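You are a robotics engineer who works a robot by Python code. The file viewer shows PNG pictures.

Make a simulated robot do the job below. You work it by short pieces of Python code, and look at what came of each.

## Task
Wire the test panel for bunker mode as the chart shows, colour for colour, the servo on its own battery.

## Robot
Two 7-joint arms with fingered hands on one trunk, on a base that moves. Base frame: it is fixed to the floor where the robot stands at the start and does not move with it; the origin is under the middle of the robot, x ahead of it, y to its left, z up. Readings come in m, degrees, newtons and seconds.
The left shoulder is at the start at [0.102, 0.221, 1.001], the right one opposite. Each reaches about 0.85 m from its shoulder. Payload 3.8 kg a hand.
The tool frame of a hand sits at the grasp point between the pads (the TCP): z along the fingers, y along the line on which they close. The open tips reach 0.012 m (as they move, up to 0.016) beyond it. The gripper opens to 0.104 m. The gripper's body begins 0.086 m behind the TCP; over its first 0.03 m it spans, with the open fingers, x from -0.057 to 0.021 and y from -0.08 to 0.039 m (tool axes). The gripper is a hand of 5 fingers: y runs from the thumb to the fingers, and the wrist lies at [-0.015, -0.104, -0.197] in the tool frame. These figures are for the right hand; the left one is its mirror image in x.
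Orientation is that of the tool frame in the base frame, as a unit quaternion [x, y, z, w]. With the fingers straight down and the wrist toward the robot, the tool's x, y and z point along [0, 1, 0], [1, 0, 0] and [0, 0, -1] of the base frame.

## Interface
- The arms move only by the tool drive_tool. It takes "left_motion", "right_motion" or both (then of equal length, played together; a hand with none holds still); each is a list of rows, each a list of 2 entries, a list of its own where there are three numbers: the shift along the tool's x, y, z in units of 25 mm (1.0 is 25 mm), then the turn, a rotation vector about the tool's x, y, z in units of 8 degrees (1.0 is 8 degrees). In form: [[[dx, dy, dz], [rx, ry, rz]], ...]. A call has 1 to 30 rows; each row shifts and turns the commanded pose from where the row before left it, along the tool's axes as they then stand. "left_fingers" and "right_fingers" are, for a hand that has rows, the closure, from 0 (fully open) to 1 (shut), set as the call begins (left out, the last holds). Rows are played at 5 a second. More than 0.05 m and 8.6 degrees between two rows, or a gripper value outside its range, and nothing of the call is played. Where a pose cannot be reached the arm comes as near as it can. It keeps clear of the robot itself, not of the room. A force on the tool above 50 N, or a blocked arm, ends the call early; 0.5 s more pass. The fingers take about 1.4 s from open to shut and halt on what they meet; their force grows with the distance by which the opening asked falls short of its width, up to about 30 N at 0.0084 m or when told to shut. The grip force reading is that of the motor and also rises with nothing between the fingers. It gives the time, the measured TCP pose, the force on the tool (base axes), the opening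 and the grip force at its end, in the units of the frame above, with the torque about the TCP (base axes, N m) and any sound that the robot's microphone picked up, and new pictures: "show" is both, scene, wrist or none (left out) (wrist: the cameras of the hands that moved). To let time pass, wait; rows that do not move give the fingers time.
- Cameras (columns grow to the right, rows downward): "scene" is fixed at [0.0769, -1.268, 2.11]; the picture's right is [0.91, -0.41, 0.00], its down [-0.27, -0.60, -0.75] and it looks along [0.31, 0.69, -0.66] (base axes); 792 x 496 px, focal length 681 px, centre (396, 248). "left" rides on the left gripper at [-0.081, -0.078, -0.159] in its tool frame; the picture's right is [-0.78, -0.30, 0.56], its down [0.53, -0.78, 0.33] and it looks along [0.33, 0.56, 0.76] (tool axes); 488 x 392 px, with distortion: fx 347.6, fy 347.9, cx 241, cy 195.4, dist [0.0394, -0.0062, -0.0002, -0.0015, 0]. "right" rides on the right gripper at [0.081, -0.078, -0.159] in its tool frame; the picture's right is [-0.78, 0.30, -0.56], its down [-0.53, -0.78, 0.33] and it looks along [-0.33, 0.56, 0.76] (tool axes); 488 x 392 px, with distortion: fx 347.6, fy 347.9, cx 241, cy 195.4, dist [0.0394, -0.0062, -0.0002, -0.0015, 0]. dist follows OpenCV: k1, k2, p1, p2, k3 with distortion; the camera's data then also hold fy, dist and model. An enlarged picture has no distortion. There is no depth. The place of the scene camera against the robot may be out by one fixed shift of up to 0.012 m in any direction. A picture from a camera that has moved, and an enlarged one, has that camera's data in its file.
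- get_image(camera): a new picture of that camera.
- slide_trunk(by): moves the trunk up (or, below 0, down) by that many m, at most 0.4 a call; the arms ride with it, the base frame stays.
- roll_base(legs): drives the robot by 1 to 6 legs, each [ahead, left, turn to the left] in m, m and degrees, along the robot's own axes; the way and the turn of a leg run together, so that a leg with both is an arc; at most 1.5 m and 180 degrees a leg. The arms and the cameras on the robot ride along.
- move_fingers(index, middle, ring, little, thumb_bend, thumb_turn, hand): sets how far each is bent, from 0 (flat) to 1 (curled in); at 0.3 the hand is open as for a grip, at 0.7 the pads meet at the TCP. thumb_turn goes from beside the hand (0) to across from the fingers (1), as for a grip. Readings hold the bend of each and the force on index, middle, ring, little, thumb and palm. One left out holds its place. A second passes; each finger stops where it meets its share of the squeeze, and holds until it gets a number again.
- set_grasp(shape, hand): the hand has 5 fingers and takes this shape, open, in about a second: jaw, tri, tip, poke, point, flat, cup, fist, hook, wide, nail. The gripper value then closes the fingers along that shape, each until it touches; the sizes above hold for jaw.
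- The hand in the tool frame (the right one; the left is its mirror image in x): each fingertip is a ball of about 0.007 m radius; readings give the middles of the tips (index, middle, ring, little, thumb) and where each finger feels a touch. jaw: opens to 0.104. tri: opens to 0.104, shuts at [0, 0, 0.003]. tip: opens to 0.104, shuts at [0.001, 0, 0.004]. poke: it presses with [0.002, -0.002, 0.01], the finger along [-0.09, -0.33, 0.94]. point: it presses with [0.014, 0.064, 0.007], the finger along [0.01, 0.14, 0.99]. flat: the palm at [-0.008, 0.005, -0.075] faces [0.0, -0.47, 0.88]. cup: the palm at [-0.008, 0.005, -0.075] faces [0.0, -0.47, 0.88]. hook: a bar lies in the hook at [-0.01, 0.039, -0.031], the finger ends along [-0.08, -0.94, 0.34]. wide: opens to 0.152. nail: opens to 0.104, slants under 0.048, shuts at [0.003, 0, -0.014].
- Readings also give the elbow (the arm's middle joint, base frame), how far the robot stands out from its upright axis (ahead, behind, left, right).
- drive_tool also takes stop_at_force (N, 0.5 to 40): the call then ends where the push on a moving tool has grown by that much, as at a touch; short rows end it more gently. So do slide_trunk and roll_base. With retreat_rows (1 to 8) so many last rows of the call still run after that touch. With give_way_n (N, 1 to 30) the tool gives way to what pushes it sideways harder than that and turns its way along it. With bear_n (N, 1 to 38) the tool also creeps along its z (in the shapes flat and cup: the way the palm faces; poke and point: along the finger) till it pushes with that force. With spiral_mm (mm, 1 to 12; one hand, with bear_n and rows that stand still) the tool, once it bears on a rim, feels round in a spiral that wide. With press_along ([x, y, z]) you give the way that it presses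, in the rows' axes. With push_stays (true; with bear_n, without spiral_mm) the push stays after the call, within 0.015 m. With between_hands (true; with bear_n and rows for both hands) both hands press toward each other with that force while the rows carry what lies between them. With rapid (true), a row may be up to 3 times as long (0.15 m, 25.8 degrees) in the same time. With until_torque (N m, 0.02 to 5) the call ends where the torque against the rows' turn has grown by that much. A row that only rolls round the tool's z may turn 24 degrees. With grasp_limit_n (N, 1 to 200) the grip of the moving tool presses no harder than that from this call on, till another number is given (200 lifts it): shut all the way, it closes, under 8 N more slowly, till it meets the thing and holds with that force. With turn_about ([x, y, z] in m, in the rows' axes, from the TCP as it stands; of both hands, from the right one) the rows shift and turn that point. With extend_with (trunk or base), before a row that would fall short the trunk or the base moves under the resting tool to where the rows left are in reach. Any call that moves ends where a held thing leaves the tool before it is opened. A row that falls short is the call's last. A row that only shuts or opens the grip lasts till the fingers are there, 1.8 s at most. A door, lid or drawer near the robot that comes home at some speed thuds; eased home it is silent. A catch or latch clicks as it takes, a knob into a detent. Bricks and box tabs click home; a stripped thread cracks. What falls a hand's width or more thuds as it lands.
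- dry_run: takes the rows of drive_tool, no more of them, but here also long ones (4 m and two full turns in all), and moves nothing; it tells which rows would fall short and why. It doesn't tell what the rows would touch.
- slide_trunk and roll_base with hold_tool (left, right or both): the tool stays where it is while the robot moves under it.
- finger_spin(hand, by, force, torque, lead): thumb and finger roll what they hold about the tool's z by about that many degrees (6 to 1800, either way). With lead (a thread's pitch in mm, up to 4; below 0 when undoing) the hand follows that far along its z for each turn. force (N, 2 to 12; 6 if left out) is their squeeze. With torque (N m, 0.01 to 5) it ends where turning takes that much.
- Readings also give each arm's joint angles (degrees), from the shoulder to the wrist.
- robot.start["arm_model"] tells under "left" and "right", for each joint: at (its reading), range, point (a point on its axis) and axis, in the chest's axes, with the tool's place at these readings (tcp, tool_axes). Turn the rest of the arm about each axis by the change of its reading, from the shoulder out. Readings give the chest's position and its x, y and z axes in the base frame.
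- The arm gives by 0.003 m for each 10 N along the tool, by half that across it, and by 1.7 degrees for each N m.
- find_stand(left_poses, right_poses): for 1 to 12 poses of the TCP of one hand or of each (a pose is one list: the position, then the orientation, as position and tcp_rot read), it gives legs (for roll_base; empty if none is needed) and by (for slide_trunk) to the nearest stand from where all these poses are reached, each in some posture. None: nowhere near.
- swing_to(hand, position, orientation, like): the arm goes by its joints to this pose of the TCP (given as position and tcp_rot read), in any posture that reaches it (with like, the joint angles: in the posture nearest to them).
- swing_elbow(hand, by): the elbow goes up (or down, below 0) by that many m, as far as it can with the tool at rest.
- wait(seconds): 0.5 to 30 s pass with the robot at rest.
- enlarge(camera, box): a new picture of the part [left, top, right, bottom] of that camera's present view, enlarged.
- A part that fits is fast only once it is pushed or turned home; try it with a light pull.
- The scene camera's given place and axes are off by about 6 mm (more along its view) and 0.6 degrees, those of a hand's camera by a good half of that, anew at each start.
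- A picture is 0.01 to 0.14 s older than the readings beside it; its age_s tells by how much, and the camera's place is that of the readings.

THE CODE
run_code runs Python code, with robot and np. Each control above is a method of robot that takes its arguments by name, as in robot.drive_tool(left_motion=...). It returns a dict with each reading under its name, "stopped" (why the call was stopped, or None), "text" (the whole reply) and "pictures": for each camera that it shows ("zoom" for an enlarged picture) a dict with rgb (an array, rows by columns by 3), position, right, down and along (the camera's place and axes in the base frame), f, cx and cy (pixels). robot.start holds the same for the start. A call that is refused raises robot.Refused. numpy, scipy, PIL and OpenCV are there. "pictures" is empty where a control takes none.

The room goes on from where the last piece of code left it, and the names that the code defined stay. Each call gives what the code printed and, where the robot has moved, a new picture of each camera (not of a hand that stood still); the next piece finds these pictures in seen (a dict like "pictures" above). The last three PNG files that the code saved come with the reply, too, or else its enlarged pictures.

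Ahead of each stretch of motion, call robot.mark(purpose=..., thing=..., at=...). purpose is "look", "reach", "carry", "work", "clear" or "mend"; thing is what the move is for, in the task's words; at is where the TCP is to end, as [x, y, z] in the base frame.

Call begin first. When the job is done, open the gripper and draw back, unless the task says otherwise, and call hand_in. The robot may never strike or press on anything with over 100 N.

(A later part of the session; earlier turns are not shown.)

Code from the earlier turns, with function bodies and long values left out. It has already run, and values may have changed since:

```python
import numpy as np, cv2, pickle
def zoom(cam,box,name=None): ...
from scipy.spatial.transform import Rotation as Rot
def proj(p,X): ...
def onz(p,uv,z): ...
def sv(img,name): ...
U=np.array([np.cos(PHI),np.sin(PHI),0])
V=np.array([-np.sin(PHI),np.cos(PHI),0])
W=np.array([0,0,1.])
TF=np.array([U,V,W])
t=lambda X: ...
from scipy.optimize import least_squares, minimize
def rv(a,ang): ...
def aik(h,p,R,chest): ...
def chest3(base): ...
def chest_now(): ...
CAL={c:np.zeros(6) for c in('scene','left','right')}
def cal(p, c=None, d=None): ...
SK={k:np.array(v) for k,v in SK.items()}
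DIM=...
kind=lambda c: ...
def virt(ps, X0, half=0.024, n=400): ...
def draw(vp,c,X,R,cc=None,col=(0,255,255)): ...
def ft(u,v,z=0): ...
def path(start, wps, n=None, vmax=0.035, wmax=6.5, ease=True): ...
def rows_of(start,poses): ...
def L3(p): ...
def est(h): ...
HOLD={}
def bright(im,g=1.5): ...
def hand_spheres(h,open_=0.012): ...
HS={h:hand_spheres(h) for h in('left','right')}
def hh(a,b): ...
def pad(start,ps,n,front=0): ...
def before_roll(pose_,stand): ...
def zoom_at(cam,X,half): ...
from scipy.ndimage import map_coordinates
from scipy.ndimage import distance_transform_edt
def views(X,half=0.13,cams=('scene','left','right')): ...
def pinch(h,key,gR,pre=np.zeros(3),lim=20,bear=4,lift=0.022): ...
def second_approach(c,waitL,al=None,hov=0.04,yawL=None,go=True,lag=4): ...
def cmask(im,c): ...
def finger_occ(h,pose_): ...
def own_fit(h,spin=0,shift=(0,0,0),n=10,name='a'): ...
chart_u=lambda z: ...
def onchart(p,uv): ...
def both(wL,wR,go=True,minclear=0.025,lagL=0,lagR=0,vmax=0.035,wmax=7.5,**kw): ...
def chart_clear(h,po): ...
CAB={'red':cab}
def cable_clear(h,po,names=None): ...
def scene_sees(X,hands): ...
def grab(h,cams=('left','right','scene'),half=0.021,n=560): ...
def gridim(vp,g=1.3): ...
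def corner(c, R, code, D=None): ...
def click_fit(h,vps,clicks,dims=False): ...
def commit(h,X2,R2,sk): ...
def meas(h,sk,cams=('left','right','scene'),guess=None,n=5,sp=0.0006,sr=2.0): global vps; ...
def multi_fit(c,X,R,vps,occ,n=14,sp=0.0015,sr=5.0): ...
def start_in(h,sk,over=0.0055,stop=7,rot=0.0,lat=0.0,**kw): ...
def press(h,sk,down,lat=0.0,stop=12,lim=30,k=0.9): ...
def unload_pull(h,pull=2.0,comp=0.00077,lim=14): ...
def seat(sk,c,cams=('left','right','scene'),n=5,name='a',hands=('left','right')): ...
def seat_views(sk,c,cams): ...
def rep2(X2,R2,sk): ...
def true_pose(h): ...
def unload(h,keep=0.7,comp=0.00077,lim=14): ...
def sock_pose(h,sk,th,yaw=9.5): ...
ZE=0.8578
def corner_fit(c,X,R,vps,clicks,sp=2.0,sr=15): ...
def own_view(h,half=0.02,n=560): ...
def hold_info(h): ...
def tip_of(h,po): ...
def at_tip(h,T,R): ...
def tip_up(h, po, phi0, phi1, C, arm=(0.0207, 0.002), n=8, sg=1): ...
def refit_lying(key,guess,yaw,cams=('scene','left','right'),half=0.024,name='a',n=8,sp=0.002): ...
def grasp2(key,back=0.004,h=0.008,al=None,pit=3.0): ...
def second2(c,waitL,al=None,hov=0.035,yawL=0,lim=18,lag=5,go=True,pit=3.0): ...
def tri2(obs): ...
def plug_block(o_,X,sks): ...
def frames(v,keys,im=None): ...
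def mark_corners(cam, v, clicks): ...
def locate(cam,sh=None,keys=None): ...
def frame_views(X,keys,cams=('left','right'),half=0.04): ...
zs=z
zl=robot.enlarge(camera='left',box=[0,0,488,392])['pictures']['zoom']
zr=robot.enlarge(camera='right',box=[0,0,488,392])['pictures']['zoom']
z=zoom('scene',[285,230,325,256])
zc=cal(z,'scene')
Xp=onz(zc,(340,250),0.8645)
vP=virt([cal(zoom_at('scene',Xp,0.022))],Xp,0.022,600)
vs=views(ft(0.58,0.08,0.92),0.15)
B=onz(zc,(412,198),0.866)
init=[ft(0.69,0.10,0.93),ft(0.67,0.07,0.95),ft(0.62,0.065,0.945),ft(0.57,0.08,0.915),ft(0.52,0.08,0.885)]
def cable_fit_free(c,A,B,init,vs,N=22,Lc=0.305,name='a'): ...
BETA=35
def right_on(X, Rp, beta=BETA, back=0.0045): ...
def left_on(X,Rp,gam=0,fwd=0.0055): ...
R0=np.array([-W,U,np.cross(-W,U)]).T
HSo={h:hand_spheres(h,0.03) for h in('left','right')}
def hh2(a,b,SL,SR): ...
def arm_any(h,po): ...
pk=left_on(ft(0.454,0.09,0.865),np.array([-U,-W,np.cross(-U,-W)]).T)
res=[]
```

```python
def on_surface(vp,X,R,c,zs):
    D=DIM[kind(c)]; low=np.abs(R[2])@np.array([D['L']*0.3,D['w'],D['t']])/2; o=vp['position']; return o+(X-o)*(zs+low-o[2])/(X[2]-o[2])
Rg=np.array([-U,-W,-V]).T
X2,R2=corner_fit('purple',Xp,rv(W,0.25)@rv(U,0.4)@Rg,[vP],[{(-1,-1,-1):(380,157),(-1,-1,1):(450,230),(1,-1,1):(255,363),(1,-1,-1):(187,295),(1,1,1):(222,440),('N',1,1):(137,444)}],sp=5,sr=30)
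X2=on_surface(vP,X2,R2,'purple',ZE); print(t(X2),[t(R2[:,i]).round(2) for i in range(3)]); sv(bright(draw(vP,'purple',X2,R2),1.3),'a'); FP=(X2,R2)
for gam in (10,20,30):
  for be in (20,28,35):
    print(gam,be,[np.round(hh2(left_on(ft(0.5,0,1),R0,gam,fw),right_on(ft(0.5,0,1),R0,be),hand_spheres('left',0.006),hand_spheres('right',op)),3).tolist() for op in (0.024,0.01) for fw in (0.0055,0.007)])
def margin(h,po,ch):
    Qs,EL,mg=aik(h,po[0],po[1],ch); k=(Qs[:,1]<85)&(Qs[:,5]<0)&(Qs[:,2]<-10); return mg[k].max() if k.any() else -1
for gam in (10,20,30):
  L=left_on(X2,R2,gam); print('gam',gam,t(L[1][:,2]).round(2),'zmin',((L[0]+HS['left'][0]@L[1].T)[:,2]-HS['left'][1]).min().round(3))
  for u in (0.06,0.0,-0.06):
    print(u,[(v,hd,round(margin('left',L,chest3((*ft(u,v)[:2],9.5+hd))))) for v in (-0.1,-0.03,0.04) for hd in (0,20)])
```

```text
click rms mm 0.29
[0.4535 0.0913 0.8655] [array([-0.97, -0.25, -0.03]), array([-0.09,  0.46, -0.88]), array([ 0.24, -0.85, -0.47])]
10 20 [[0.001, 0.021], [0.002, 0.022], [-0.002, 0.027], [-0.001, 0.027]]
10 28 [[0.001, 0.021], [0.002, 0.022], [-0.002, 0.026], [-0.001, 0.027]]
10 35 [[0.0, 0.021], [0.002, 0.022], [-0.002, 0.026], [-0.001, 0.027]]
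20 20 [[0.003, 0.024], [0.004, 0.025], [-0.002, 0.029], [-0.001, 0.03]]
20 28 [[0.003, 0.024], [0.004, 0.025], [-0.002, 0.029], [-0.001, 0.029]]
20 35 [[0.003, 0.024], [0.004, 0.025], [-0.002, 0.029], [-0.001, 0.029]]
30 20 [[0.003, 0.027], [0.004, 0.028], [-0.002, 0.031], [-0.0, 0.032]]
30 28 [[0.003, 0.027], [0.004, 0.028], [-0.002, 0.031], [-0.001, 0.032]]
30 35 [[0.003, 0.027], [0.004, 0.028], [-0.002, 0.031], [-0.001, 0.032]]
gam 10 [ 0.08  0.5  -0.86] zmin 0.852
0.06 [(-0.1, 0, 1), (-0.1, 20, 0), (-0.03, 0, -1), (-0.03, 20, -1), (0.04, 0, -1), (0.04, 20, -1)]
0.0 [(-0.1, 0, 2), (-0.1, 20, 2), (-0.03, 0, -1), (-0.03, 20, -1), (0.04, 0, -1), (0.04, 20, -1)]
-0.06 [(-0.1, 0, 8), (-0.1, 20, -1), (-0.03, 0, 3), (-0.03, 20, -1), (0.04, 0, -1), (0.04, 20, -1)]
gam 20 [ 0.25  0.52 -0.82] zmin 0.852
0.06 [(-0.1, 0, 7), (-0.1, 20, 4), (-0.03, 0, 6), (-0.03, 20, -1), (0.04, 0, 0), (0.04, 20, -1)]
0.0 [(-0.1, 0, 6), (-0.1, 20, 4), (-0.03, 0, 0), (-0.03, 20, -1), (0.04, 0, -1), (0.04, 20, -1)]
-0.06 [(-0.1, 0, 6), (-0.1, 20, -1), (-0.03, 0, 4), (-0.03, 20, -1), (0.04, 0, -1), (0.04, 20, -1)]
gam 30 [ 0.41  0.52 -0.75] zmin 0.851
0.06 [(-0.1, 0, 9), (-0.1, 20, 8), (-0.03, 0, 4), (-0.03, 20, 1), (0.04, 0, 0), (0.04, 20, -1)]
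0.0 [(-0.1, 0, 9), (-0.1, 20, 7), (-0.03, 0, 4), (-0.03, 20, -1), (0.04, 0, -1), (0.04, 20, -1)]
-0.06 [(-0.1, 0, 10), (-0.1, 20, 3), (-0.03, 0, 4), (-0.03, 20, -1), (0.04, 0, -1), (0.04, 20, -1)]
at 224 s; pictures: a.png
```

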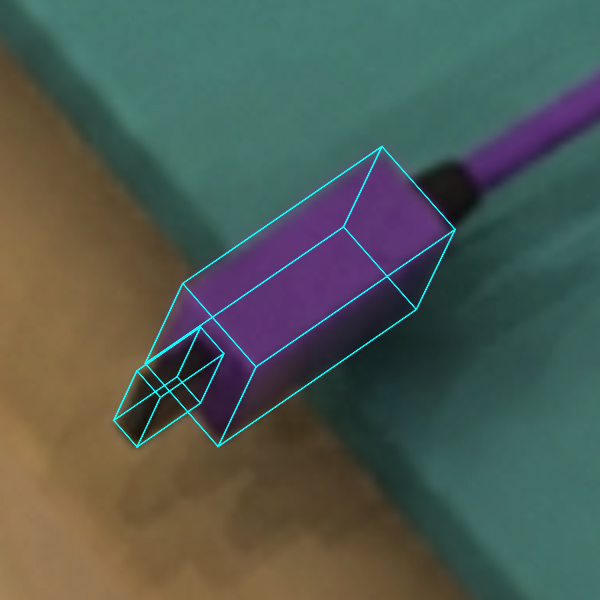

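```python
def pickL(X,yaw,roll,gam,fwd=0.0055):
    Rp=rv(W,np.radians(yaw))@rv(U,np.radians(roll))@np.array([-U,-W,-V]).T; return left_on(X,Rp,gam,fwd)
def best_q(h,po,ch):
    Qs,EL,mg=aik(h,po[0],po[1],ch); k=(Qs[:,1]<85)&(Qs[:,5]<0)&(Qs[:,2]<-10)
    if not k.any(): return -1,None
    i=np.where(k)[0][mg[k].argmax()]; return round(mg[i]),Qs[i].round().astype(int).tolist()
for yaw in (14,5):
  for roll in (14,0,-10):
    for gam in (10,25,40):
        L=pickL(X2,yaw,roll,gam); print(yaw,roll,gam,best_q('left',L,chest_now()),best_q('left',L,chest3((*ft(0.03,-0.13)[:2],9.5)))[0],best_q('left',L,chest3((*ft(-0.05,-0.05)[:2],9.5)))[0],best_q('left',L,chest3((*ft(0.06,-0.1)[:2],29.5)))[0])
print([j['range'] for j in robot.start['arm_model']['left']['joints']] if 'joints' in robot.start['arm_model']['left'] else robot.start['arm_model']['left'].keys())
```

```text
14 14 10 (2, [93, 4, -129, 88, 90, -102, -170]) 5 5 2
14 14 25 (12, [95, -1, -135, 94, 85, -101, -154]) 12 7 10
14 14 40 (10, [-5, -13, -35, 96, -80, -103, 133]) 18 12 16
14 0 10 (6, [102, 10, -133, 100, 91, -86, -166]) 3 6 4
14 0 25 (18, [94, 12, -128, 105, 73, -97, -150]) 13 10 12
14 0 40 (14, [92, 6, -133, 106, 66, -101, -134]) 21 18 18
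14 -10 10 (8, [109, 12, -139, 107, 91, -71, -164]) 5 7 8
14 -10 25 (22, [91, 22, -123, 112, 64, -93, -149]) 14 11 13
14 -10 40 (16, [90, 15, -129, 113, 57, -99, -131]) 23 22 21
5 14 10 (2, [3, -21, -25, 94, -73, -111, 103]) 9 7 7
5 14 25 (12, [95, 1, -135, 100, 77, -101, -156]) 17 11 14
5 14 40 (16, [-8, -7, -38, 102, -76, -98, 130]) 24 18 22
5 0 10 (3, [2, -17, -23, 104, -58, -112, 102]) 10 9 8
5 0 25 (17, [93, 15, -128, 110, 65, -97, -155]) 18 14 16
5 0 40 (18, [-11, -5, -35, 112, -64, -94, 131]) 27 20 24
5 -10 10 (4, [1, -15, -20, 110, -47, -111, 101]) 10 13 13
5 -10 25 (18, [93, 24, -126, 116, 59, -91, -154]) 19 15 18
5 -10 40 (21, [-13, -2, -33, 117, -54, -92, 134]) 23 22 26
dict_keys(['at', 'range', 'point', 'axis', 'slides', 'tcp', 'tool_axes'])
at 224 s; pictures: none, as the robot has not moved
```

```python
GAM=28; BETA=28; res=[]
for H in [(0.52,0.04,0.94),(0.55,0.02,0.94),(0.52,0.07,0.94),(0.50,0.05,0.93),(0.54,0.05,0.96)]:
  for psi in (-60,-40,-20,0):
    for de in (30,45,60,75):
      for ro in (0,-15,15):
        Rp=rv(W,np.radians(psi))@rv(V,np.radians(de))@rv(U,np.radians(ro))@R0; X=ft(*H); L=left_on(X,Rp,GAM); Rr=right_on(X,Rp,BETA)
        mL,qL=best_q('left',L,chest_now()); mR,qR=best_q('right',Rr,chest_now())
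        if min(mL,mR)<15: continue
        zmin=min(((L[0]+HS['left'][0]@L[1].T)[:,2]-HS['left'][1]).min(),((Rr[0]+HS['right'][0]@Rr[1].T)[:,2]-HS['right'][1]).min())
        res.append((min(mL,mR),H,psi,de,ro,mL,qL,mR,qR,'cab',round(cable_clear('left',L,['red','white']),3),round(cable_clear('right',Rr,['red','white']),3),'zmin',round(zmin,3),'chart %.3f'%chart_clear('right',Rr)))
for r in sorted(res,key=lambda a:-a[0])[:30]: print(*r)
print(robot.start['arm_model']['left']['range'])
```

```text
33 (0.55, 0.02, 0.94) -60 30 -15 34 [-12, 12, -19, 110, -17, -14, 122] 33 [83, 18, -93, 88, 68, -81, 139] cab 0.067 0.12 zmin 0.879 chart 0.183
32 (0.55, 0.02, 0.94) -60 45 15 36 [-7, 15, -13, 108, 63, -18, 20] 32 [27, 14, -42, 108, 18, -83, 137] cab 0.039 0.123 zmin 0.903 chart 0.194
32 (0.55, 0.02, 0.94) -20 60 0 32 [7, 11, -46, 112, -49, -80, 136] 43 [76, 20, -87, 64, 105, -70, 79] cab 0.094 0.124 zmin 0.914 chart 0.106
31 (0.55, 0.02, 0.94) -60 45 0 31 [-11, 10, -14, 113, 21, -22, 65] 33 [52, 24, -61, 99, 47, -81, 139] cab 0.059 0.123 zmin 0.898 chart 0.187
31 (0.55, 0.02, 0.94) -40 45 15 31 [-13, 10, -20, 113, -40, -17, 115] 42 [48, 30, -61, 102, 48, -67, 128] cab 0.071 0.125 zmin 0.903 chart 0.178
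30 (0.52, 0.04, 0.94) -60 45 15 31 [-14, 19, -11, 113, 69, -17, 15] 30 [25, 14, -46, 111, 14, -85, 141] cab 0.05 0.12 zmin 0.903 chart 0.224
30 (0.52, 0.04, 0.94) 0 60 15 30 [1, 8, -46, 112, -63, -85, 134] 44 [75, 21, -89, 68, 112, -65, 71] cab 0.106 0.113 zmin 0.911 chart 0.132
30 (0.55, 0.02, 0.94) -40 45 0 30 [-11, 10, -27, 114, -49, -34, 132] 51 [73, 29, -85, 91, 73, -64, 120] cab 0.08 0.124 zmin 0.898 chart 0.167
30 (0.5, 0.05, 0.93) -60 45 15 30 [-17, 25, -12, 114, 79, -12, 9] 30 [21, 12, -47, 113, 10, -85, 141] cab 0.043 0.123 zmin 0.893 chart 0.241
29 (0.55, 0.02, 0.94) -60 60 15 29 [-6, 10, -10, 115, 31, -38, 39] 36 [22, 13, -33, 105, 30, -79, 133] cab 0.043 0.125 zmin 0.911 chart 0.193
29 (0.55, 0.02, 0.94) -40 45 -15 29 [-9, 6, -31, 115, -49, -49, 140] 43 [85, 20, -96, 77, 91, -69, 105] cab 0.085 0.123 zmin 0.896 chart 0.144
29 (0.52, 0.07, 0.94) -60 45 15 32 [-14, 28, -11, 112, 81, -13, 12] 29 [26, 8, -47, 108, 11, -86, 141] cab 0.021 0.097 zmin 0.903 chart 0.224
29 (0.5, 0.05, 0.93) 0 60 15 29 [-4, 9, -45, 115, -65, -83, 136] 45 [72, 22, -87, 73, 107, -64, 74] cab 0.112 0.114 zmin 0.901 chart 0.149
29 (0.54, 0.05, 0.96) 0 60 15 29 [2, 6, -42, 113, -61, -83, 130] 40 [77, 17, -88, 61, 113, -68, 69] cab 0.091 0.099 zmin 0.931 chart 0.117
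28 (0.52, 0.04, 0.94) -60 30 -15 28 [-20, 9, -13, 116, 7, -11, 94] 28 [78, 17, -89, 92, 63, -86, 144] cab 0.074 0.116 zmin 0.879 chart 0.213
28 (0.52, 0.04, 0.94) -20 45 15 28 [-19, 5, -28, 115, -78, -38, 144] 47 [79, 33, -97, 97, 79, -44, 114] cab 0.093 0.117 zmin 0.903 chart 0.186
28 (0.55, 0.02, 0.94) -40 30 15 28 [-12, 7, -19, 102, -136, -14, -144] 37 [48, 29, -65, 107, 31, -71, 133] cab 0.069 0.124 zmin 0.864 chart 0.181
28 (0.55, 0.02, 0.94) -40 75 -15 28 [8, 5, -37, 115, -35, -86, 112] 37 [77, 14, -91, 49, 121, -77, 78] cab 0.089 0.125 zmin 0.906 chart 0.062
28 (0.55, 0.02, 0.94) -20 45 15 28 [-11, 5, -31, 109, -75, -42, 144] 53 [75, 34, -90, 91, 82, -48, 104] cab 0.087 0.126 zmin 0.903 chart 0.156
28 (0.55, 0.02, 0.94) -20 60 15 28 [-6, 5, -33, 116, -52, -56, 117] 53 [76, 30, -92, 79, 106, -52, 92] cab 0.087 0.125 zmin 0.911 chart 0.130
28 (0.52, 0.07, 0.94) -40 30 15 28 [-18, 19, -19, 108, -128, -18, -144] 37 [43, 20, -63, 107, 22, -78, 134] cab 0.041 0.096 zmin 0.864 chart 0.211
28 (0.52, 0.07, 0.94) 0 60 15 28 [-5, 8, -39, 116, -64, -79, 132] 39 [76, 16, -90, 65, 112, -64, 72] cab 0.085 0.087 zmin 0.911 chart 0.132
28 (0.54, 0.05, 0.96) -60 45 15 31 [-9, 25, -12, 113, 62, -16, 29] 28 [33, 14, -49, 108, 19, -86, 144] cab 0.044 0.105 zmin 0.923 chart 0.209
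27 (0.52, 0.04, 0.94) -40 30 15 27 [-18, 13, -19, 107, -133, -16, -145] 33 [48, 28, -68, 111, 27, -75, 137] cab 0.067 0.121 zmin 0.864 chart 0.211
27 (0.55, 0.02, 0.94) -60 45 -15 27 [-12, 7, -17, 117, -7, -33, 97] 41 [76, 24, -86, 86, 76, -74, 131] cab 0.071 0.122 zmin 0.896 chart 0.155
27 (0.55, 0.02, 0.94) -40 60 -15 27 [-3, 4, -32, 117, -41, -66, 121] 42 [79, 19, -90, 65, 104, -72, 92] cab 0.087 0.124 zmin 0.912 chart 0.101
27 (0.55, 0.02, 0.94) -20 75 15 27 [2, 4, -34, 117, -39, -75, 101] 47 [68, 24, -81, 65, 113, -66, 86] cab 0.088 0.124 zmin 0.903 chart 0.085
27 (0.55, 0.02, 0.94) 0 60 15 27 [9, 6, -49, 105, -59, -88, 136] 41 [78, 18, -92, 58, 117, -67, 63] cab 0.101 0.121 zmin 0.911 chart 0.102
27 (0.52, 0.07, 0.94) -60 30 -15 28 [62, 57, -115, 116, -52, -60, -138] 27 [79, 11, -90, 87, 64, -85, 145] cab 0.048 0.094 zmin 0.879 chart 0.213
27 (0.52, 0.07, 0.94) -40 30 -15 27 [59, 45, -113, 116, -38, -87, -145] 36 [81, 13, -92, 86, 68, -79, 123] cab 0.075 0.094 zmin 0.879 chart 0.196
[[-66.0, 170.0], [-23.0, 147.0], [-147.0, 147.0], [2.0, 144.0], [-164.0, 164.0], [-115.0, 115.0], [-172.0, 172.0]]
at 224 s; pictures: none, as the robot has not moved
```

```python
GAM=35
def ho(H,psi,de,ro):
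    Rp=rv(W,np.radians(psi))@rv(V,np.radians(de))@rv(U,np.radians(ro))@R0; return ft(*H),Rp
for args in [((0.54,0.03,0.94),-20,60,0),((0.53,0.04,0.94),-10,60,10),((0.53,0.04,0.94),-20,55,0),((0.54,0.03,0.94),-30,55,0)]:
    X,Rp=ho(*args); L=left_on(X,Rp,GAM); Rr=right_on(X,Rp,BETA); wR_=(Rr[0]-Rr[1][:,2]*0.05,Rr[1]); pk=pickL(X2,10,3,GAM)
    print(args,best_q('left',L,chest_now()),best_q('right',Rr,chest_now()),'L z',t(L[1][:,2]).round(2),'R z',t(Rr[1][:,2]).round(2),'R y',t(Rr[1][:,1]).round(2),'wait',t(wR_[0]).round(3),'hh pick %.3f'%hh(pk,wR_),'chord %.3f'%np.linalg.norm(X-Rp[:,0]*0.015-SK['OUT']-W*0.026))
X,Rp=ho((0.53,0.04,0.94),-20,55,0); L=left_on(X,Rp,GAM); Rr=right_on(X,Rp,BETA); wR_=(Rr[0]-Rr[1][:,2]*0.05,Rr[1])
s=est('left'); hv=(pk[0]-pk[1][:,2]*0.04,pk[1]); mid=(ft(0.46,0.22,1.06),Rot.from_rotvec(Rot.from_matrix(hv[1]@s[1].T).as_rotvec()*0.55).as_matrix()@s[1])
ps=path(s,[mid,hv],wmax=7.5); print(len(ps),[round(cable_clear('left',p,['red','white']),3) for p in ps])
print(robot.dry_run(left_motion=rows_of(s,ps+[pk,(pk[0]+W*0.02,pk[1])]+path((pk[0]+W*0.02,pk[1]),[L],n=5)))['text'])
s=est('right'); ps=path(s,[(s[0]-V*0.05+W*0.015,s[1]),wR_]); print(len(ps),[round(cable_clear('right',p,['purple']),3) for p in ps]); print(robot.dry_run(right_motion=rows_of(s,ps+[Rr]))['text'])
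```

```text
((0.54, 0.03, 0.94), -20, 60, 0) (31, [-3, 9, -41, 113, -59, -69, 141]) (43, [78, 20, -90, 67, 107, -68, 82]) L z [ 0.85 -0.31 -0.42] R z [-0.56  0.7  -0.44] R y [ 0.47 -0.17 -0.87] wait [ 0.574 -0.01   0.964] hh pick 0.118 chord 0.169
((0.53, 0.04, 0.94), -10, 60, 10) (30, [-6, 8, -39, 114, -66, -68, 139]) (45, [77, 22, -91, 70, 109, -63, 78]) L z [ 0.87 -0.25 -0.43] R z [-0.57  0.72 -0.39] R y [ 0.49 -0.09 -0.87] wait [ 0.565 -0.001  0.961] hh pick 0.111 chord 0.173
((0.53, 0.04, 0.94), -20, 55, 0) (27, [-11, 5, -35, 114, -68, -59, 145]) (45, [79, 22, -91, 75, 100, -64, 88]) L z [ 0.88 -0.32 -0.34] R z [-0.52  0.69 -0.51] R y [ 0.54 -0.2  -0.82] wait [0.562 0.001 0.968] hh pick 0.106 chord 0.173
((0.54, 0.03, 0.94), -30, 55, 0) (28, [-11, 9, -32, 116, -58, -49, 139]) (49, [76, 26, -87, 80, 93, -62, 100]) L z [ 0.81 -0.47 -0.34] R z [-0.39  0.77 -0.51] R y [ 0.5  -0.29 -0.82] wait [ 0.565 -0.014  0.968] hh pick 0.107 chord 0.171
18 [np.float64(0.083), np.float64(0.076), np.float64(0.065), np.float64(0.051), np.float64(0.042), np.float64(0.041), np.float64(0.043), np.float64(0.05), np.float64(0.062), np.float64(0.072), np.float64(0.069), np.float64(0.075), np.float64(0.084), np.float64(0.096), np.float64(0.109), np.float64(0.12), np.float64(0.129), np.float64(0.131)]
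left hand would fall short: row 9, 10, 11, 12, 13, 14, 15, 16, 17, 18, 19 (row 9: joint 4 at its end (1 is at the shoulder); short by 0.017 m and 5.0 degrees; another posture of the arm reaches the last pose; with extend_with the robot looks for a place from which the rows are in reach)
left fingertips at the last pose, as now bent (base frame): [[0.519, 0.153, 0.943], [0.451, 0.139, 0.951], [0.439, 0.139, 0.937], [0.43, 0.139, 0.927], [0.505, 0.106, 0.936]]
14 [np.float64(0.004), np.float64(0.013), np.float64(0.036), np.float64(0.04), np.float64(0.044), np.float64(0.048), np.float64(0.054), np.float64(0.059), np.float64(0.065), np.float64(0.072), np.float64(0.079), np.float64(0.086), np.float64(0.09), np.float64(0.091)]
every row is in reach
right fingertips at the last pose, as now bent (base frame): [[0.524, 0.126, 0.937], [0.546, 0.087, 0.968], [0.541, 0.069, 0.97], [0.538, 0.057, 0.971], [0.519, 0.125, 0.944]]
at 224 s; pictures: scene
```

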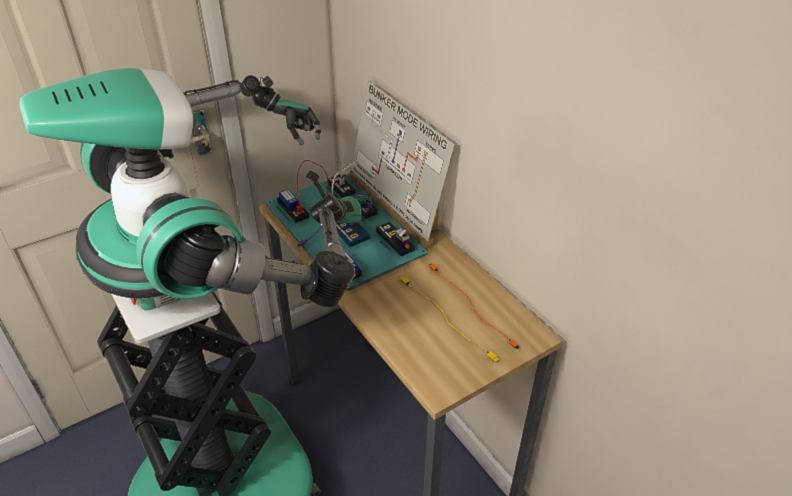

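```python
def slerpR(A,B,k): return Rot.from_rotvec(Rot.from_matrix(B@A.T).as_rotvec()*k).as_matrix()@A
s=est('left')
for stand in (None,(-0.02,-0.08,0),(0.0,-0.12,0),(-0.05,-0.05,0)):
  for gam in (35,):
    pk=pickL(X2,10,3,gam); hv=(pk[0]-pk[1][:,2]*0.04,pk[1]); L=left_on(X,Rp,gam)
    br=(lambda po:before_roll(po,stand)) if stand else (lambda po:po)
    for m in ([(ft(0.58,0.12,1.06),slerpR(s[1],hv[1],0.35)),(ft(0.50,0.07,0.98),slerpR(s[1],hv[1],0.7))],):
        ps=path(s,[br(a) for a in m]+[br(hv)],wmax=9,vmax=0.045); tail=[br(pk),br((pk[0]+W*0.02,pk[1]))]+path(br((pk[0]+W*0.02,pk[1])),[br(L)],n=4)
        print(stand,gam,len(ps),robot.dry_run(left_motion=rows_of(s,ps+tail))['text'].split('\n')[0][:260])
```

```text
None 35 16 every row is in reach
(-0.02, -0.08, 0) 35 15 left hand would fall short: row 16, 17, 18 (row 16: the arm would meet the other arm; short by 0.012 m and 0.0 degrees; another posture of the arm reaches the last pose; with extend_with the robot looks for a place from which the rows are in reach)
(0.0, -0.12, 0) 35 15 every row is in reach
(-0.05, -0.05, 0) 35 16 left hand would fall short: row 12, 13, 14, 15, 16, 17, 18, 19, 20, 21, 22 (row 12: the arm would meet the other arm; short by 0.022 m and 6.0 degrees; another posture of the arm reaches the last pose; with extend_with the robot looks for a place from which th
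at 224 s; pictures: scene
```

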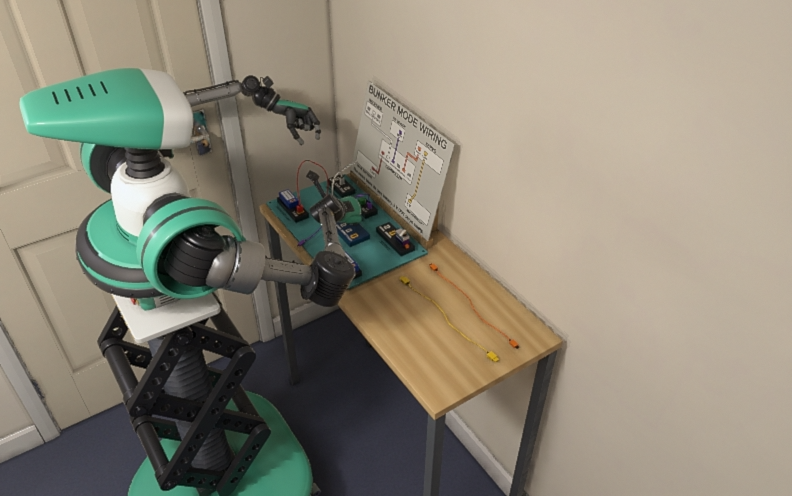

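```python
sL=est('left'); sR=est('right'); pk=pickL(X2,10,3,GAM); hv=(pk[0]-pk[1][:,2]*0.04,pk[1])
X,Rp=ho((0.54,0.03,0.94),-20,60,0); L=left_on(X,Rp,GAM,0.006); Rr=right_on(X,Rp,BETA); wR_=(Rr[0]-Rr[1][:,2]*0.05,Rr[1])
A=path(sL,[(ft(0.58,0.12,1.06),slerpR(sL[1],hv[1],0.35)),(ft(0.50,0.07,0.98),slerpR(sL[1],hv[1],0.7)),hv],n=14)+[pk,(pk[0]+W*0.02,pk[1])]+path((pk[0]+W*0.02,pk[1]),[L],n=4)+[L]*5
B=pad(sR,path(sR,[(sR[0]-V*0.05+W*0.015,sR[1]),wR_],n=8),20)+path(wR_,[Rr],n=5,ease=False)
print(robot.dry_run(left_motion=rows_of(sL,A),right_motion=rows_of(sR,B))['text'])
print([round(hh(a,b),3) for a,b in zip(A,B)])
```

```text
every row is in reach
left fingertips at the last pose, as now bent (base frame): [[0.529, 0.145, 0.942], [0.463, 0.131, 0.956], [0.45, 0.131, 0.943], [0.44, 0.131, 0.935], [0.515, 0.097, 0.936]]
right fingertips at the last pose, as now bent (base frame): [[0.536, 0.118, 0.936], [0.561, 0.078, 0.965], [0.555, 0.061, 0.967], [0.553, 0.049, 0.968], [0.531, 0.116, 0.944]]
[np.float64(0.217), np.float64(0.225), np.float64(0.192), np.float64(0.16), np.float64(0.128), np.float64(0.107), np.float64(0.089), np.float64(0.078), np.float64(0.075), np.float64(0.091), np.float64(0.115), np.float64(0.139), np.float64(0.152), np.float64(0.155), np.float64(0.118), np.float64(0.129), np.float64(0.127), np.float64(0.095), np.float64(0.061), np.float64(0.04), np.float64(0.031), np.float64(0.022), np.float64(0.013), np.float64(0.006), np.float64(0.001)]
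at 224 s; pictures: scene
```

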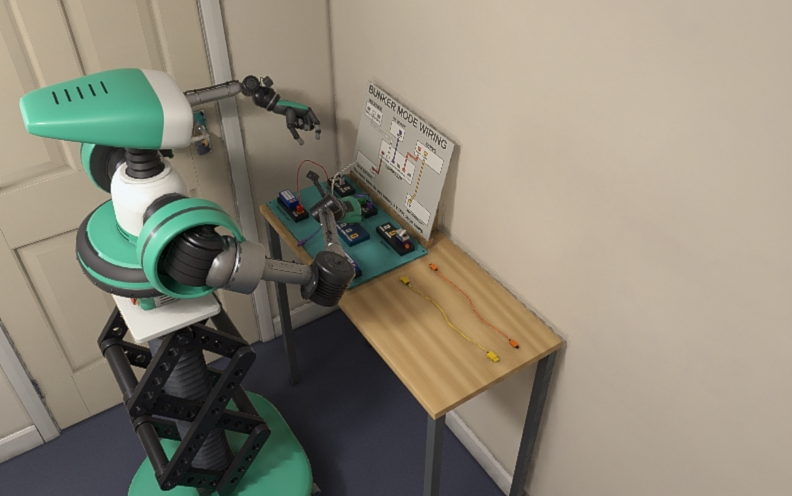

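```python
robot.mark(purpose='mend',thing='loose purple plug',at=L3(pk[0]))
o=both([(ft(0.58,0.12,1.065),slerpR(sL[1],hv[1],0.35)),(ft(0.50,0.07,0.98),slerpR(sL[1],hv[1],0.7)),hv],[(sR[0]-V*0.05+W*0.012,sR[1]),wR_],left_fingers=0.73,right_fingers=0.77,grasp_limit_n=14)
def free_views(X,cams,half=0.022,n=600):
    out=[]
    for cam in cams:
        z=zoom_at(cam,X,half)
        if z is None: print(cam,'does not see it'); continue
        v=virt([cal(z)],X,half,n); v['cam']=cam; v['z']=z; out.append(v)
    return out
vq=free_views(X2,('left','scene','right'))
sv(np.vstack([np.hstack([gridim(v) for v in vq]),np.hstack([bright(draw(v,'purple',*FP),1.3) for v in vq])]),'a')
```

```text
19 rows; hands clear 0.068; apart 0.104..0.245; chart 0.076 0.094; every row is in reach
t 228.8 stopped None
  left p [0.4035, 0.1541, 0.9023] F [-0.2, -0.1, -0.2] T [-0.02, 0.0, 0.02] w 0.027 gf 0.3 ff [0.1, 0.0, 0.1, 0.0, 0.1, 0.1]
     q [-1.3, 0.4, -43.8, 113.5, -58.9, -115.3, 130.4] elbow(t) [0.08 0.17 0.96] tips [0.0004, 0.0206, 0.0046] [0.0003, -0.0217, 0.0031]
  right p [0.5682, 0.0829, 0.9639] F [1.0, 0.9, -0.2] T [0.0, -0.04, -0.04] w 0.0243 gf 0.0 ff [0.0, 0.0, 0.1, 0.1, 0.0, 0.0]
     q [70.8, 19.9, -72.2, 61.4, 95.2, -79.7, 77.2] elbow(t) [ 0.35 -0.33  1.16] tips [-0.0003, 0.0191, 0.004] [-0.0003, -0.0194, 0.0036]
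  extra {"left joints allow a turn about the tool's z of": [360.0, 0.0], "right joints allow a turn about the tool's z of": [30.0, -110.0]}
at 229 s; pictures: scene, right, left, a.png
```

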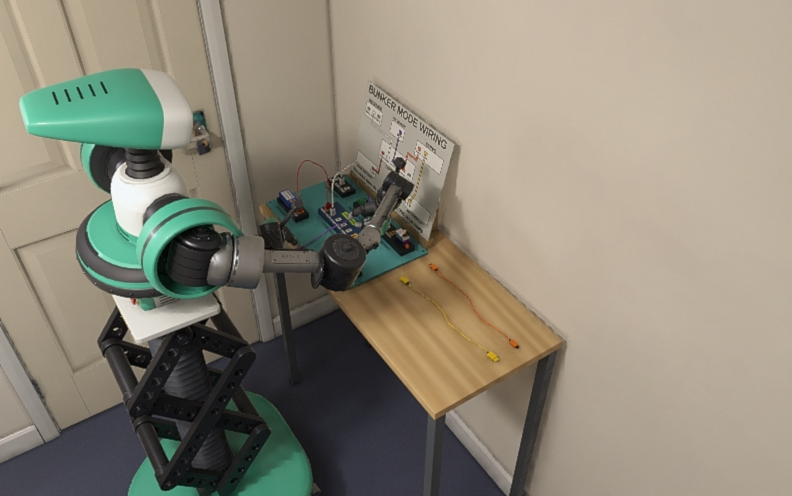

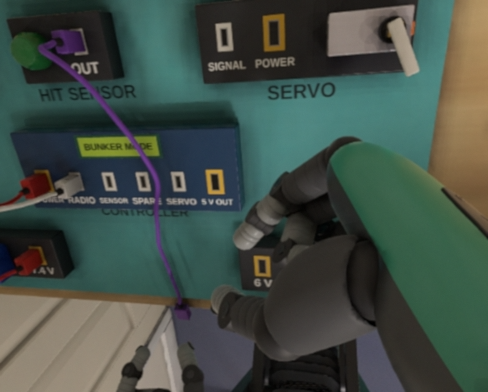

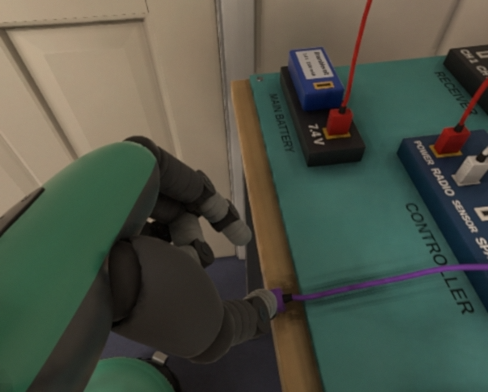

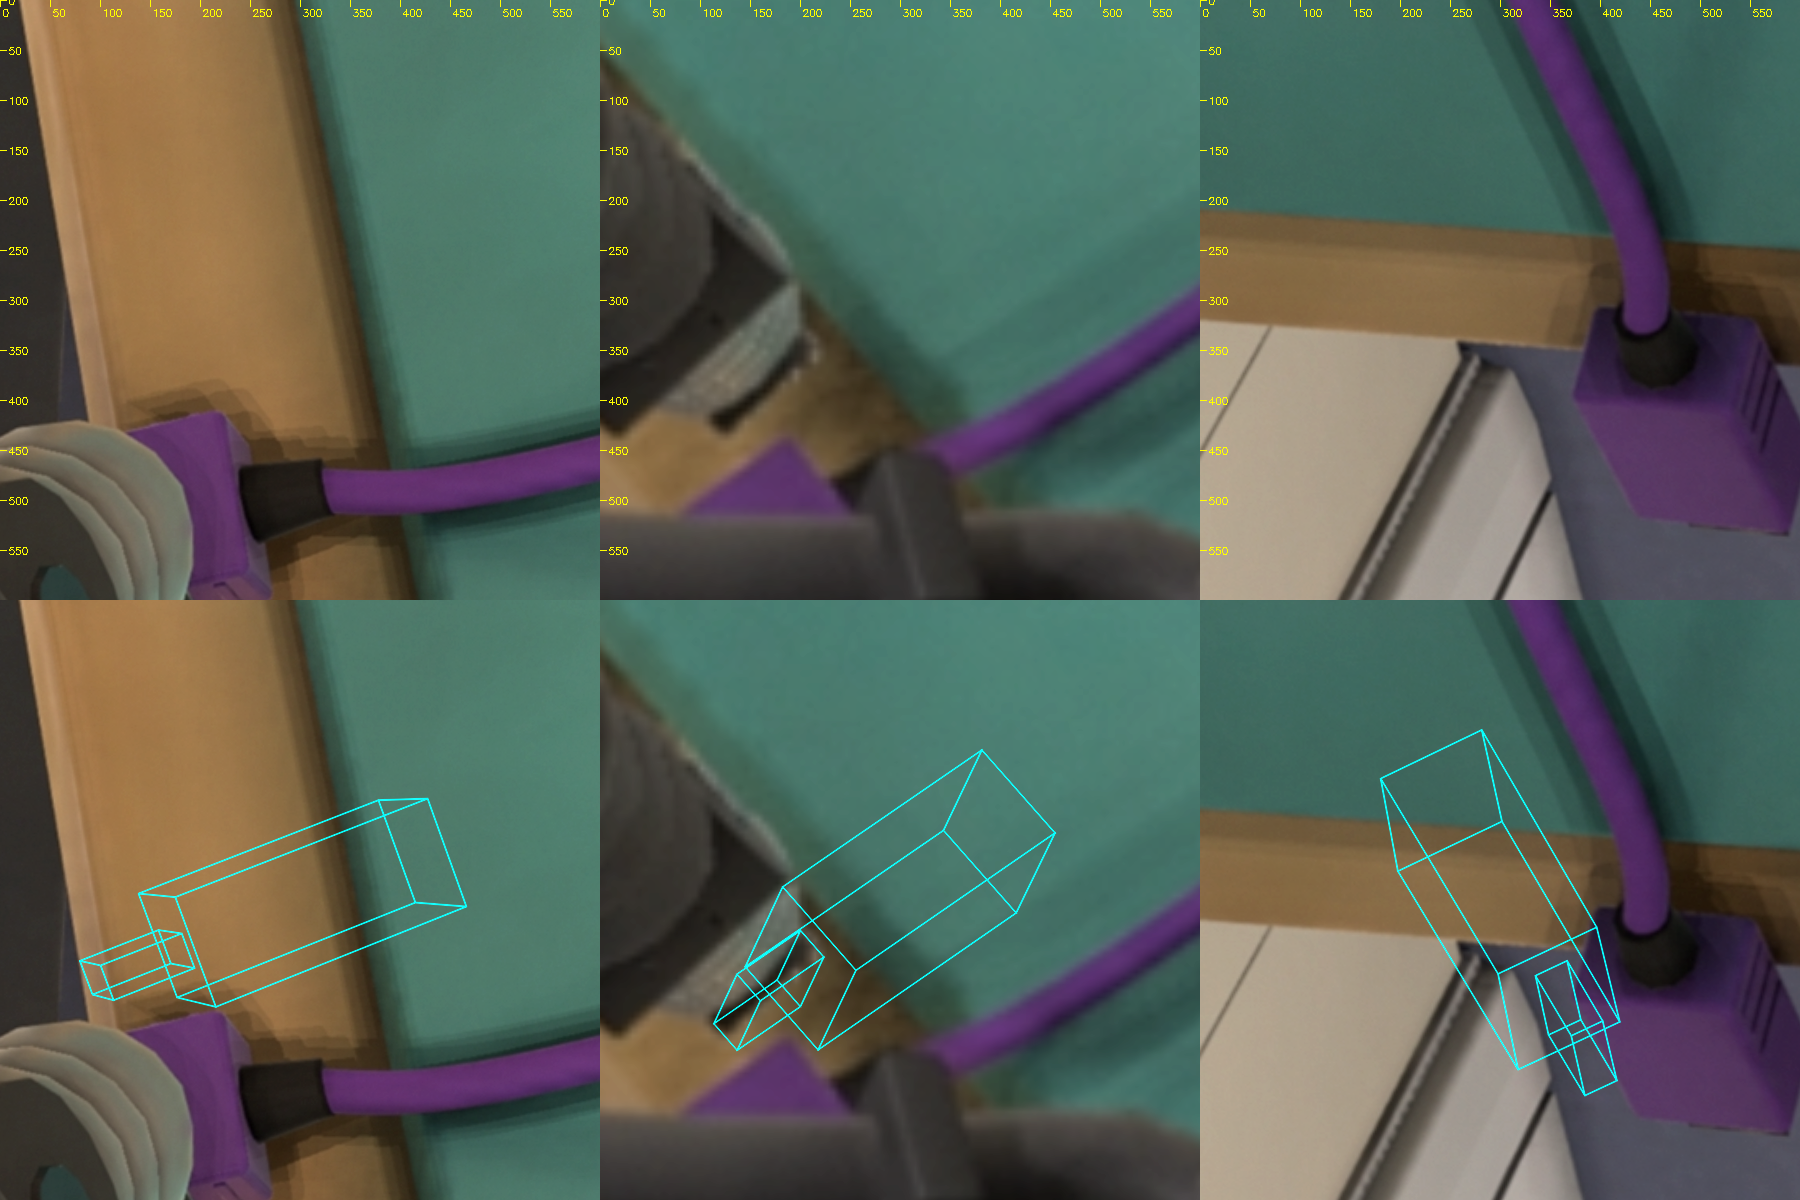

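```python
Xg=ft(0.433,0.078,0.855); vq=[]
for cam in ('left','right','scene'):
    z=zoom_at(cam,Xg,0.03); d=locate(cam)[0] if cam!='scene' else CAL['scene']; vq.append(virt([cal(z,cam,d)],Xg,0.024,600))
sv(np.hstack([gridim(v,1.4) for v in vq]),'a')
print(t(est('left')[0]),t(hv[0]),np.degrees(Rot.from_matrix(est('left')[1]@hv[1].T).as_rotvec()))
```

```text
left NOT located
right located on ['SIG', 'SPOW', '6V', '5V'] shift [-1.2 -0.9 -3. ] turn [ 0.02 -0.05 -0.01] res [0.4 0.8 0.7 1.2]
[0.4244 0.0858 0.9009] [0.4231 0.0861 0.901 ] [ 0.1357 -0.1839 -0.1706]
at 229 s; pictures: a.png
```

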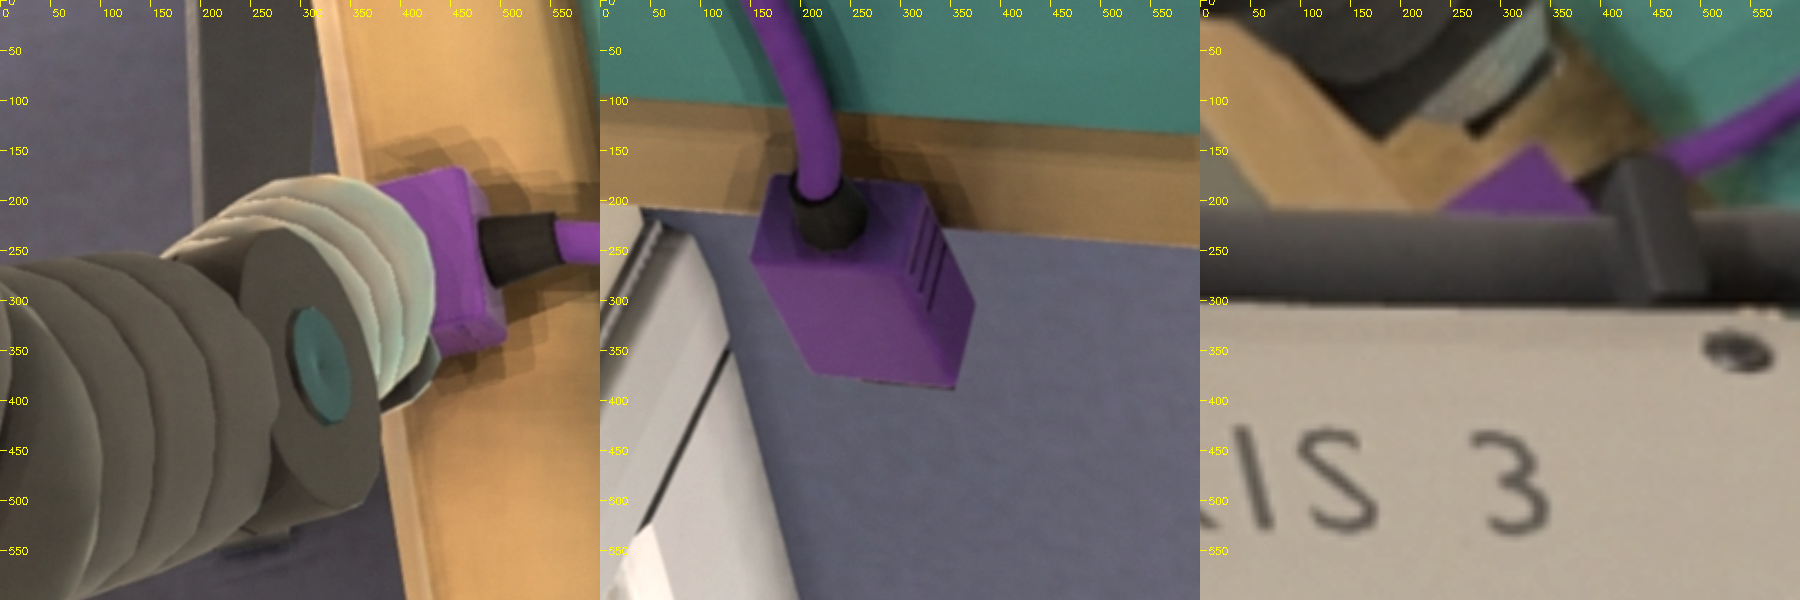

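```python
Rg=np.array([-U,-V,W]).T
X3,R3=corner_fit('purple',Xg,Rg,vq,[{(-1,-1,1):(462,168),(-1,1,1):(483,325),(-1,1,-1):(507,343)},{(-1,-1,-1):(172,175),(-1,1,-1):(322,188),(-1,-1,1):(150,259),(-1,1,1):(298,272),(1,-1,1):(213,373),(1,1,1):(355,389),(1,1,-1):(376,302)},{(-1,-1,1):(335,143)}],sp=8,sr=30)
print(t(X3),[t(R3[:,i]).round(2) for i in range(3)]); FP=(X3,R3)
print('edge right cam',[t(onz(vq[1],uv,0.85)).round(4) for uv in((5,205),(595,248))],'left inner',[t(onz(vq[0],uv,0.85)).round(4) for uv in((330,0),(432,600))],'outer',[t(onz(vq[0],uv,0.848)).round(4) for uv in((313,0),(408,600))],'scene',t(onz(vq[2],(120,105),0.85)).round(4))
sv(np.hstack([bright(draw(v,'purple',X3,R3),1.4) for v in vq]),'a')
z=zoom('scene',[255,200,385,330]); sv(bright(z['rgb'],1.3),'b')
```

```text
click rms mm 1.44
[0.4381 0.0787 0.8585] [array([-0.94,  0.05, -0.34]), array([-0.04, -1.  , -0.03]), array([-0.34, -0.01,  0.94])]
edge right cam [array([0.4365, 0.1047, 0.85  ]), array([0.4363, 0.0542, 0.85  ])] left inner [array([0.4398, 0.1066, 0.85  ]), array([0.4401, 0.0534, 0.85  ])] outer [array([0.4386, 0.1078, 0.848 ]), array([0.4384, 0.0541, 0.848 ])] scene [0.4342 0.113  0.85  ]
at 229 s; pictures: a.png, b.png
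```

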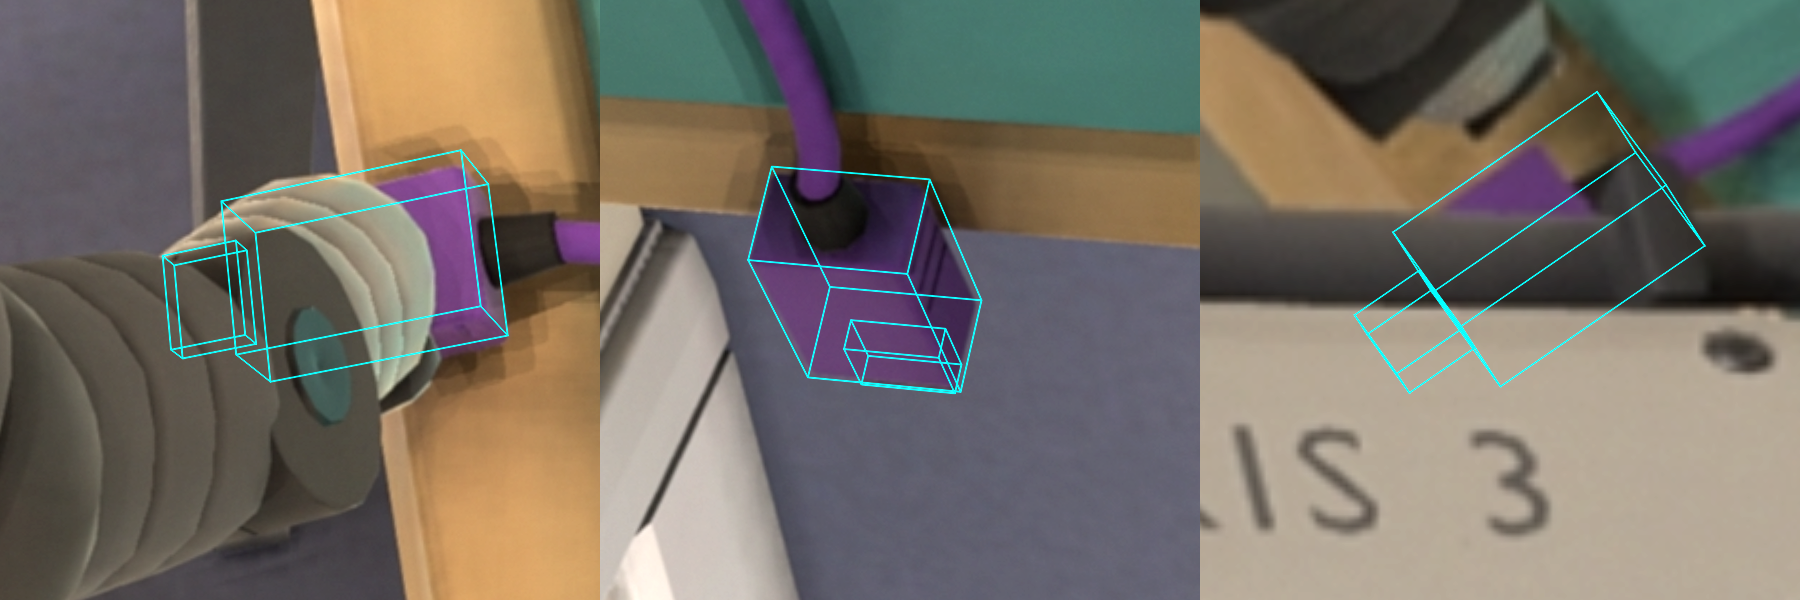

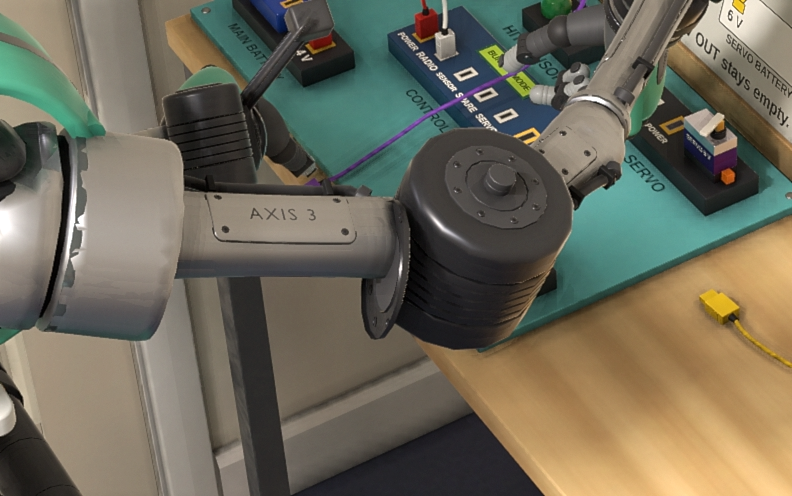

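```python
vq[0]=dict(vq[0]); vq[0]['position']=vq[0]['position']-U*0.0034
X3,R3=corner_fit('purple',Xg,Rg,vq[1:],[{(-1,-1,-1):(172,175),(-1,1,-1):(322,188),(-1,-1,1):(150,259),(-1,1,1):(298,272),(1,-1,1):(213,373),(1,1,1):(355,389),(1,1,-1):(376,302)},{(-1,-1,1):(335,143)}],sp=8,sr=30)
print(t(X3),[t(R3[:,i]).round(2) for i in range(3)]); FP=(X3,R3)
sv(np.hstack([bright(draw(v,'purple',X3,R3),1.4) for v in vq]),'a')
def table_clear(h,po,op):
    S=hand_spheres(h,op); C=(po[0]+S[0]@po[1].T)@TF.T; d=np.c_[np.maximum(0.4355-C[:,0],0),np.maximum(np.maximum(C[:,2]-0.85,0),0.81-C[:,2])]; return (np.linalg.norm(d,axis=1)-S[1]).min()
sL=est('left')
for sgn in (1,-1):
  Rp=R3.copy()
  if sgn<0: Rp=R3*[1,-1,-1]
  for gam in (30,45,60,75,90,110,130):
    L=left_on(X3,Rp,gam,0.006); print(sgn,gam,'z',t(L[1][:,2]).round(2),'y',t(L[1][:,1]).round(2),best_q('left',L,chest_now()),best_q('left',L,chest3((*ft(-0.04,-0.03)[:2],9.5)))[0],'table %.4f %.4f'%(table_clear('left',L,0.026),table_clear('left',L,0.006)))
```

```text
click rms mm 0.13
[0.4336 0.0813 0.8538] [array([-0.94,  0.03, -0.34]), array([-0.03, -1.  , -0.  ]), array([-0.34,  0.01,  0.94])]
1 30 z [ 0.44 -0.88  0.17] y [ 0.34 -0.01 -0.94] (34, [24, 68, -79, 110, -116, -12, -39]) 50 table -0.0076 -0.0042
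1 45 z [ 0.64 -0.73  0.24] y [ 0.34 -0.01 -0.94] (32, [40, 64, -104, 112, -78, -34, -66]) 45 table -0.0077 -0.0044
1 60 z [ 0.8  -0.53  0.29] y [ 0.34 -0.01 -0.94] (31, [-34, 19, -14, 113, 76, -6, 98]) 43 table -0.0079 -0.0045
1 75 z [ 0.9  -0.29  0.32] y [ 0.34 -0.01 -0.94] (32, [-33, 19, -23, 112, -86, -14, -94]) 43 table -0.0080 -0.0047
1 90 z [ 0.94 -0.03  0.34] y [ 0.34 -0.01 -0.94] (35, [-31, 14, -29, 109, -89, -30, -88]) 45 table -0.0080 -0.0048
1 110 z [0.89 0.31 0.32] y [ 0.34 -0.01 -0.94] (41, [-10, 20, -53, 103, -73, -68, -79]) 43 table -0.0080 -0.0050
1 130 z [0.74 0.62 0.26] y [ 0.34 -0.01 -0.94] (31, [-5, 8, -54, 95, -70, -84, -73]) 30 table -0.0080 -0.0050
-1 30 z [0.5  0.85 0.17] y [-0.34  0.01  0.94] (-1, None) -1 table -0.0068 -0.0034
-1 45 z [0.69 0.69 0.24] y [-0.34  0.01  0.94] (-1, None) -1 table -0.0067 -0.0034
-1 60 z [0.83 0.47 0.29] y [-0.34  0.01  0.94] (-1, None) -1 table -0.0068 -0.0034
-1 75 z [0.92 0.23 0.33] y [-0.34  0.01  0.94] (-1, None) -1 table -0.0068 -0.0035
-1 90 z [ 0.94 -0.03  0.34] y [-0.34  0.01  0.94] (5, [4, 4, -36, 40, -157, -110, 161]) -1 table -0.0069 -0.0036
-1 110 z [ 0.87 -0.37  0.32] y [-0.34  0.01  0.94] (6, [12, 19, -61, 44, -146, -109, 165]) -1 table -0.0071 -0.0038
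-1 130 z [ 0.7  -0.67  0.26] y [-0.34  0.01  0.94] (3, [5, 9, -13, 42, 161, -107, -165]) -1 table -0.0074 -0.0040
at 229 s; pictures: a.png
```

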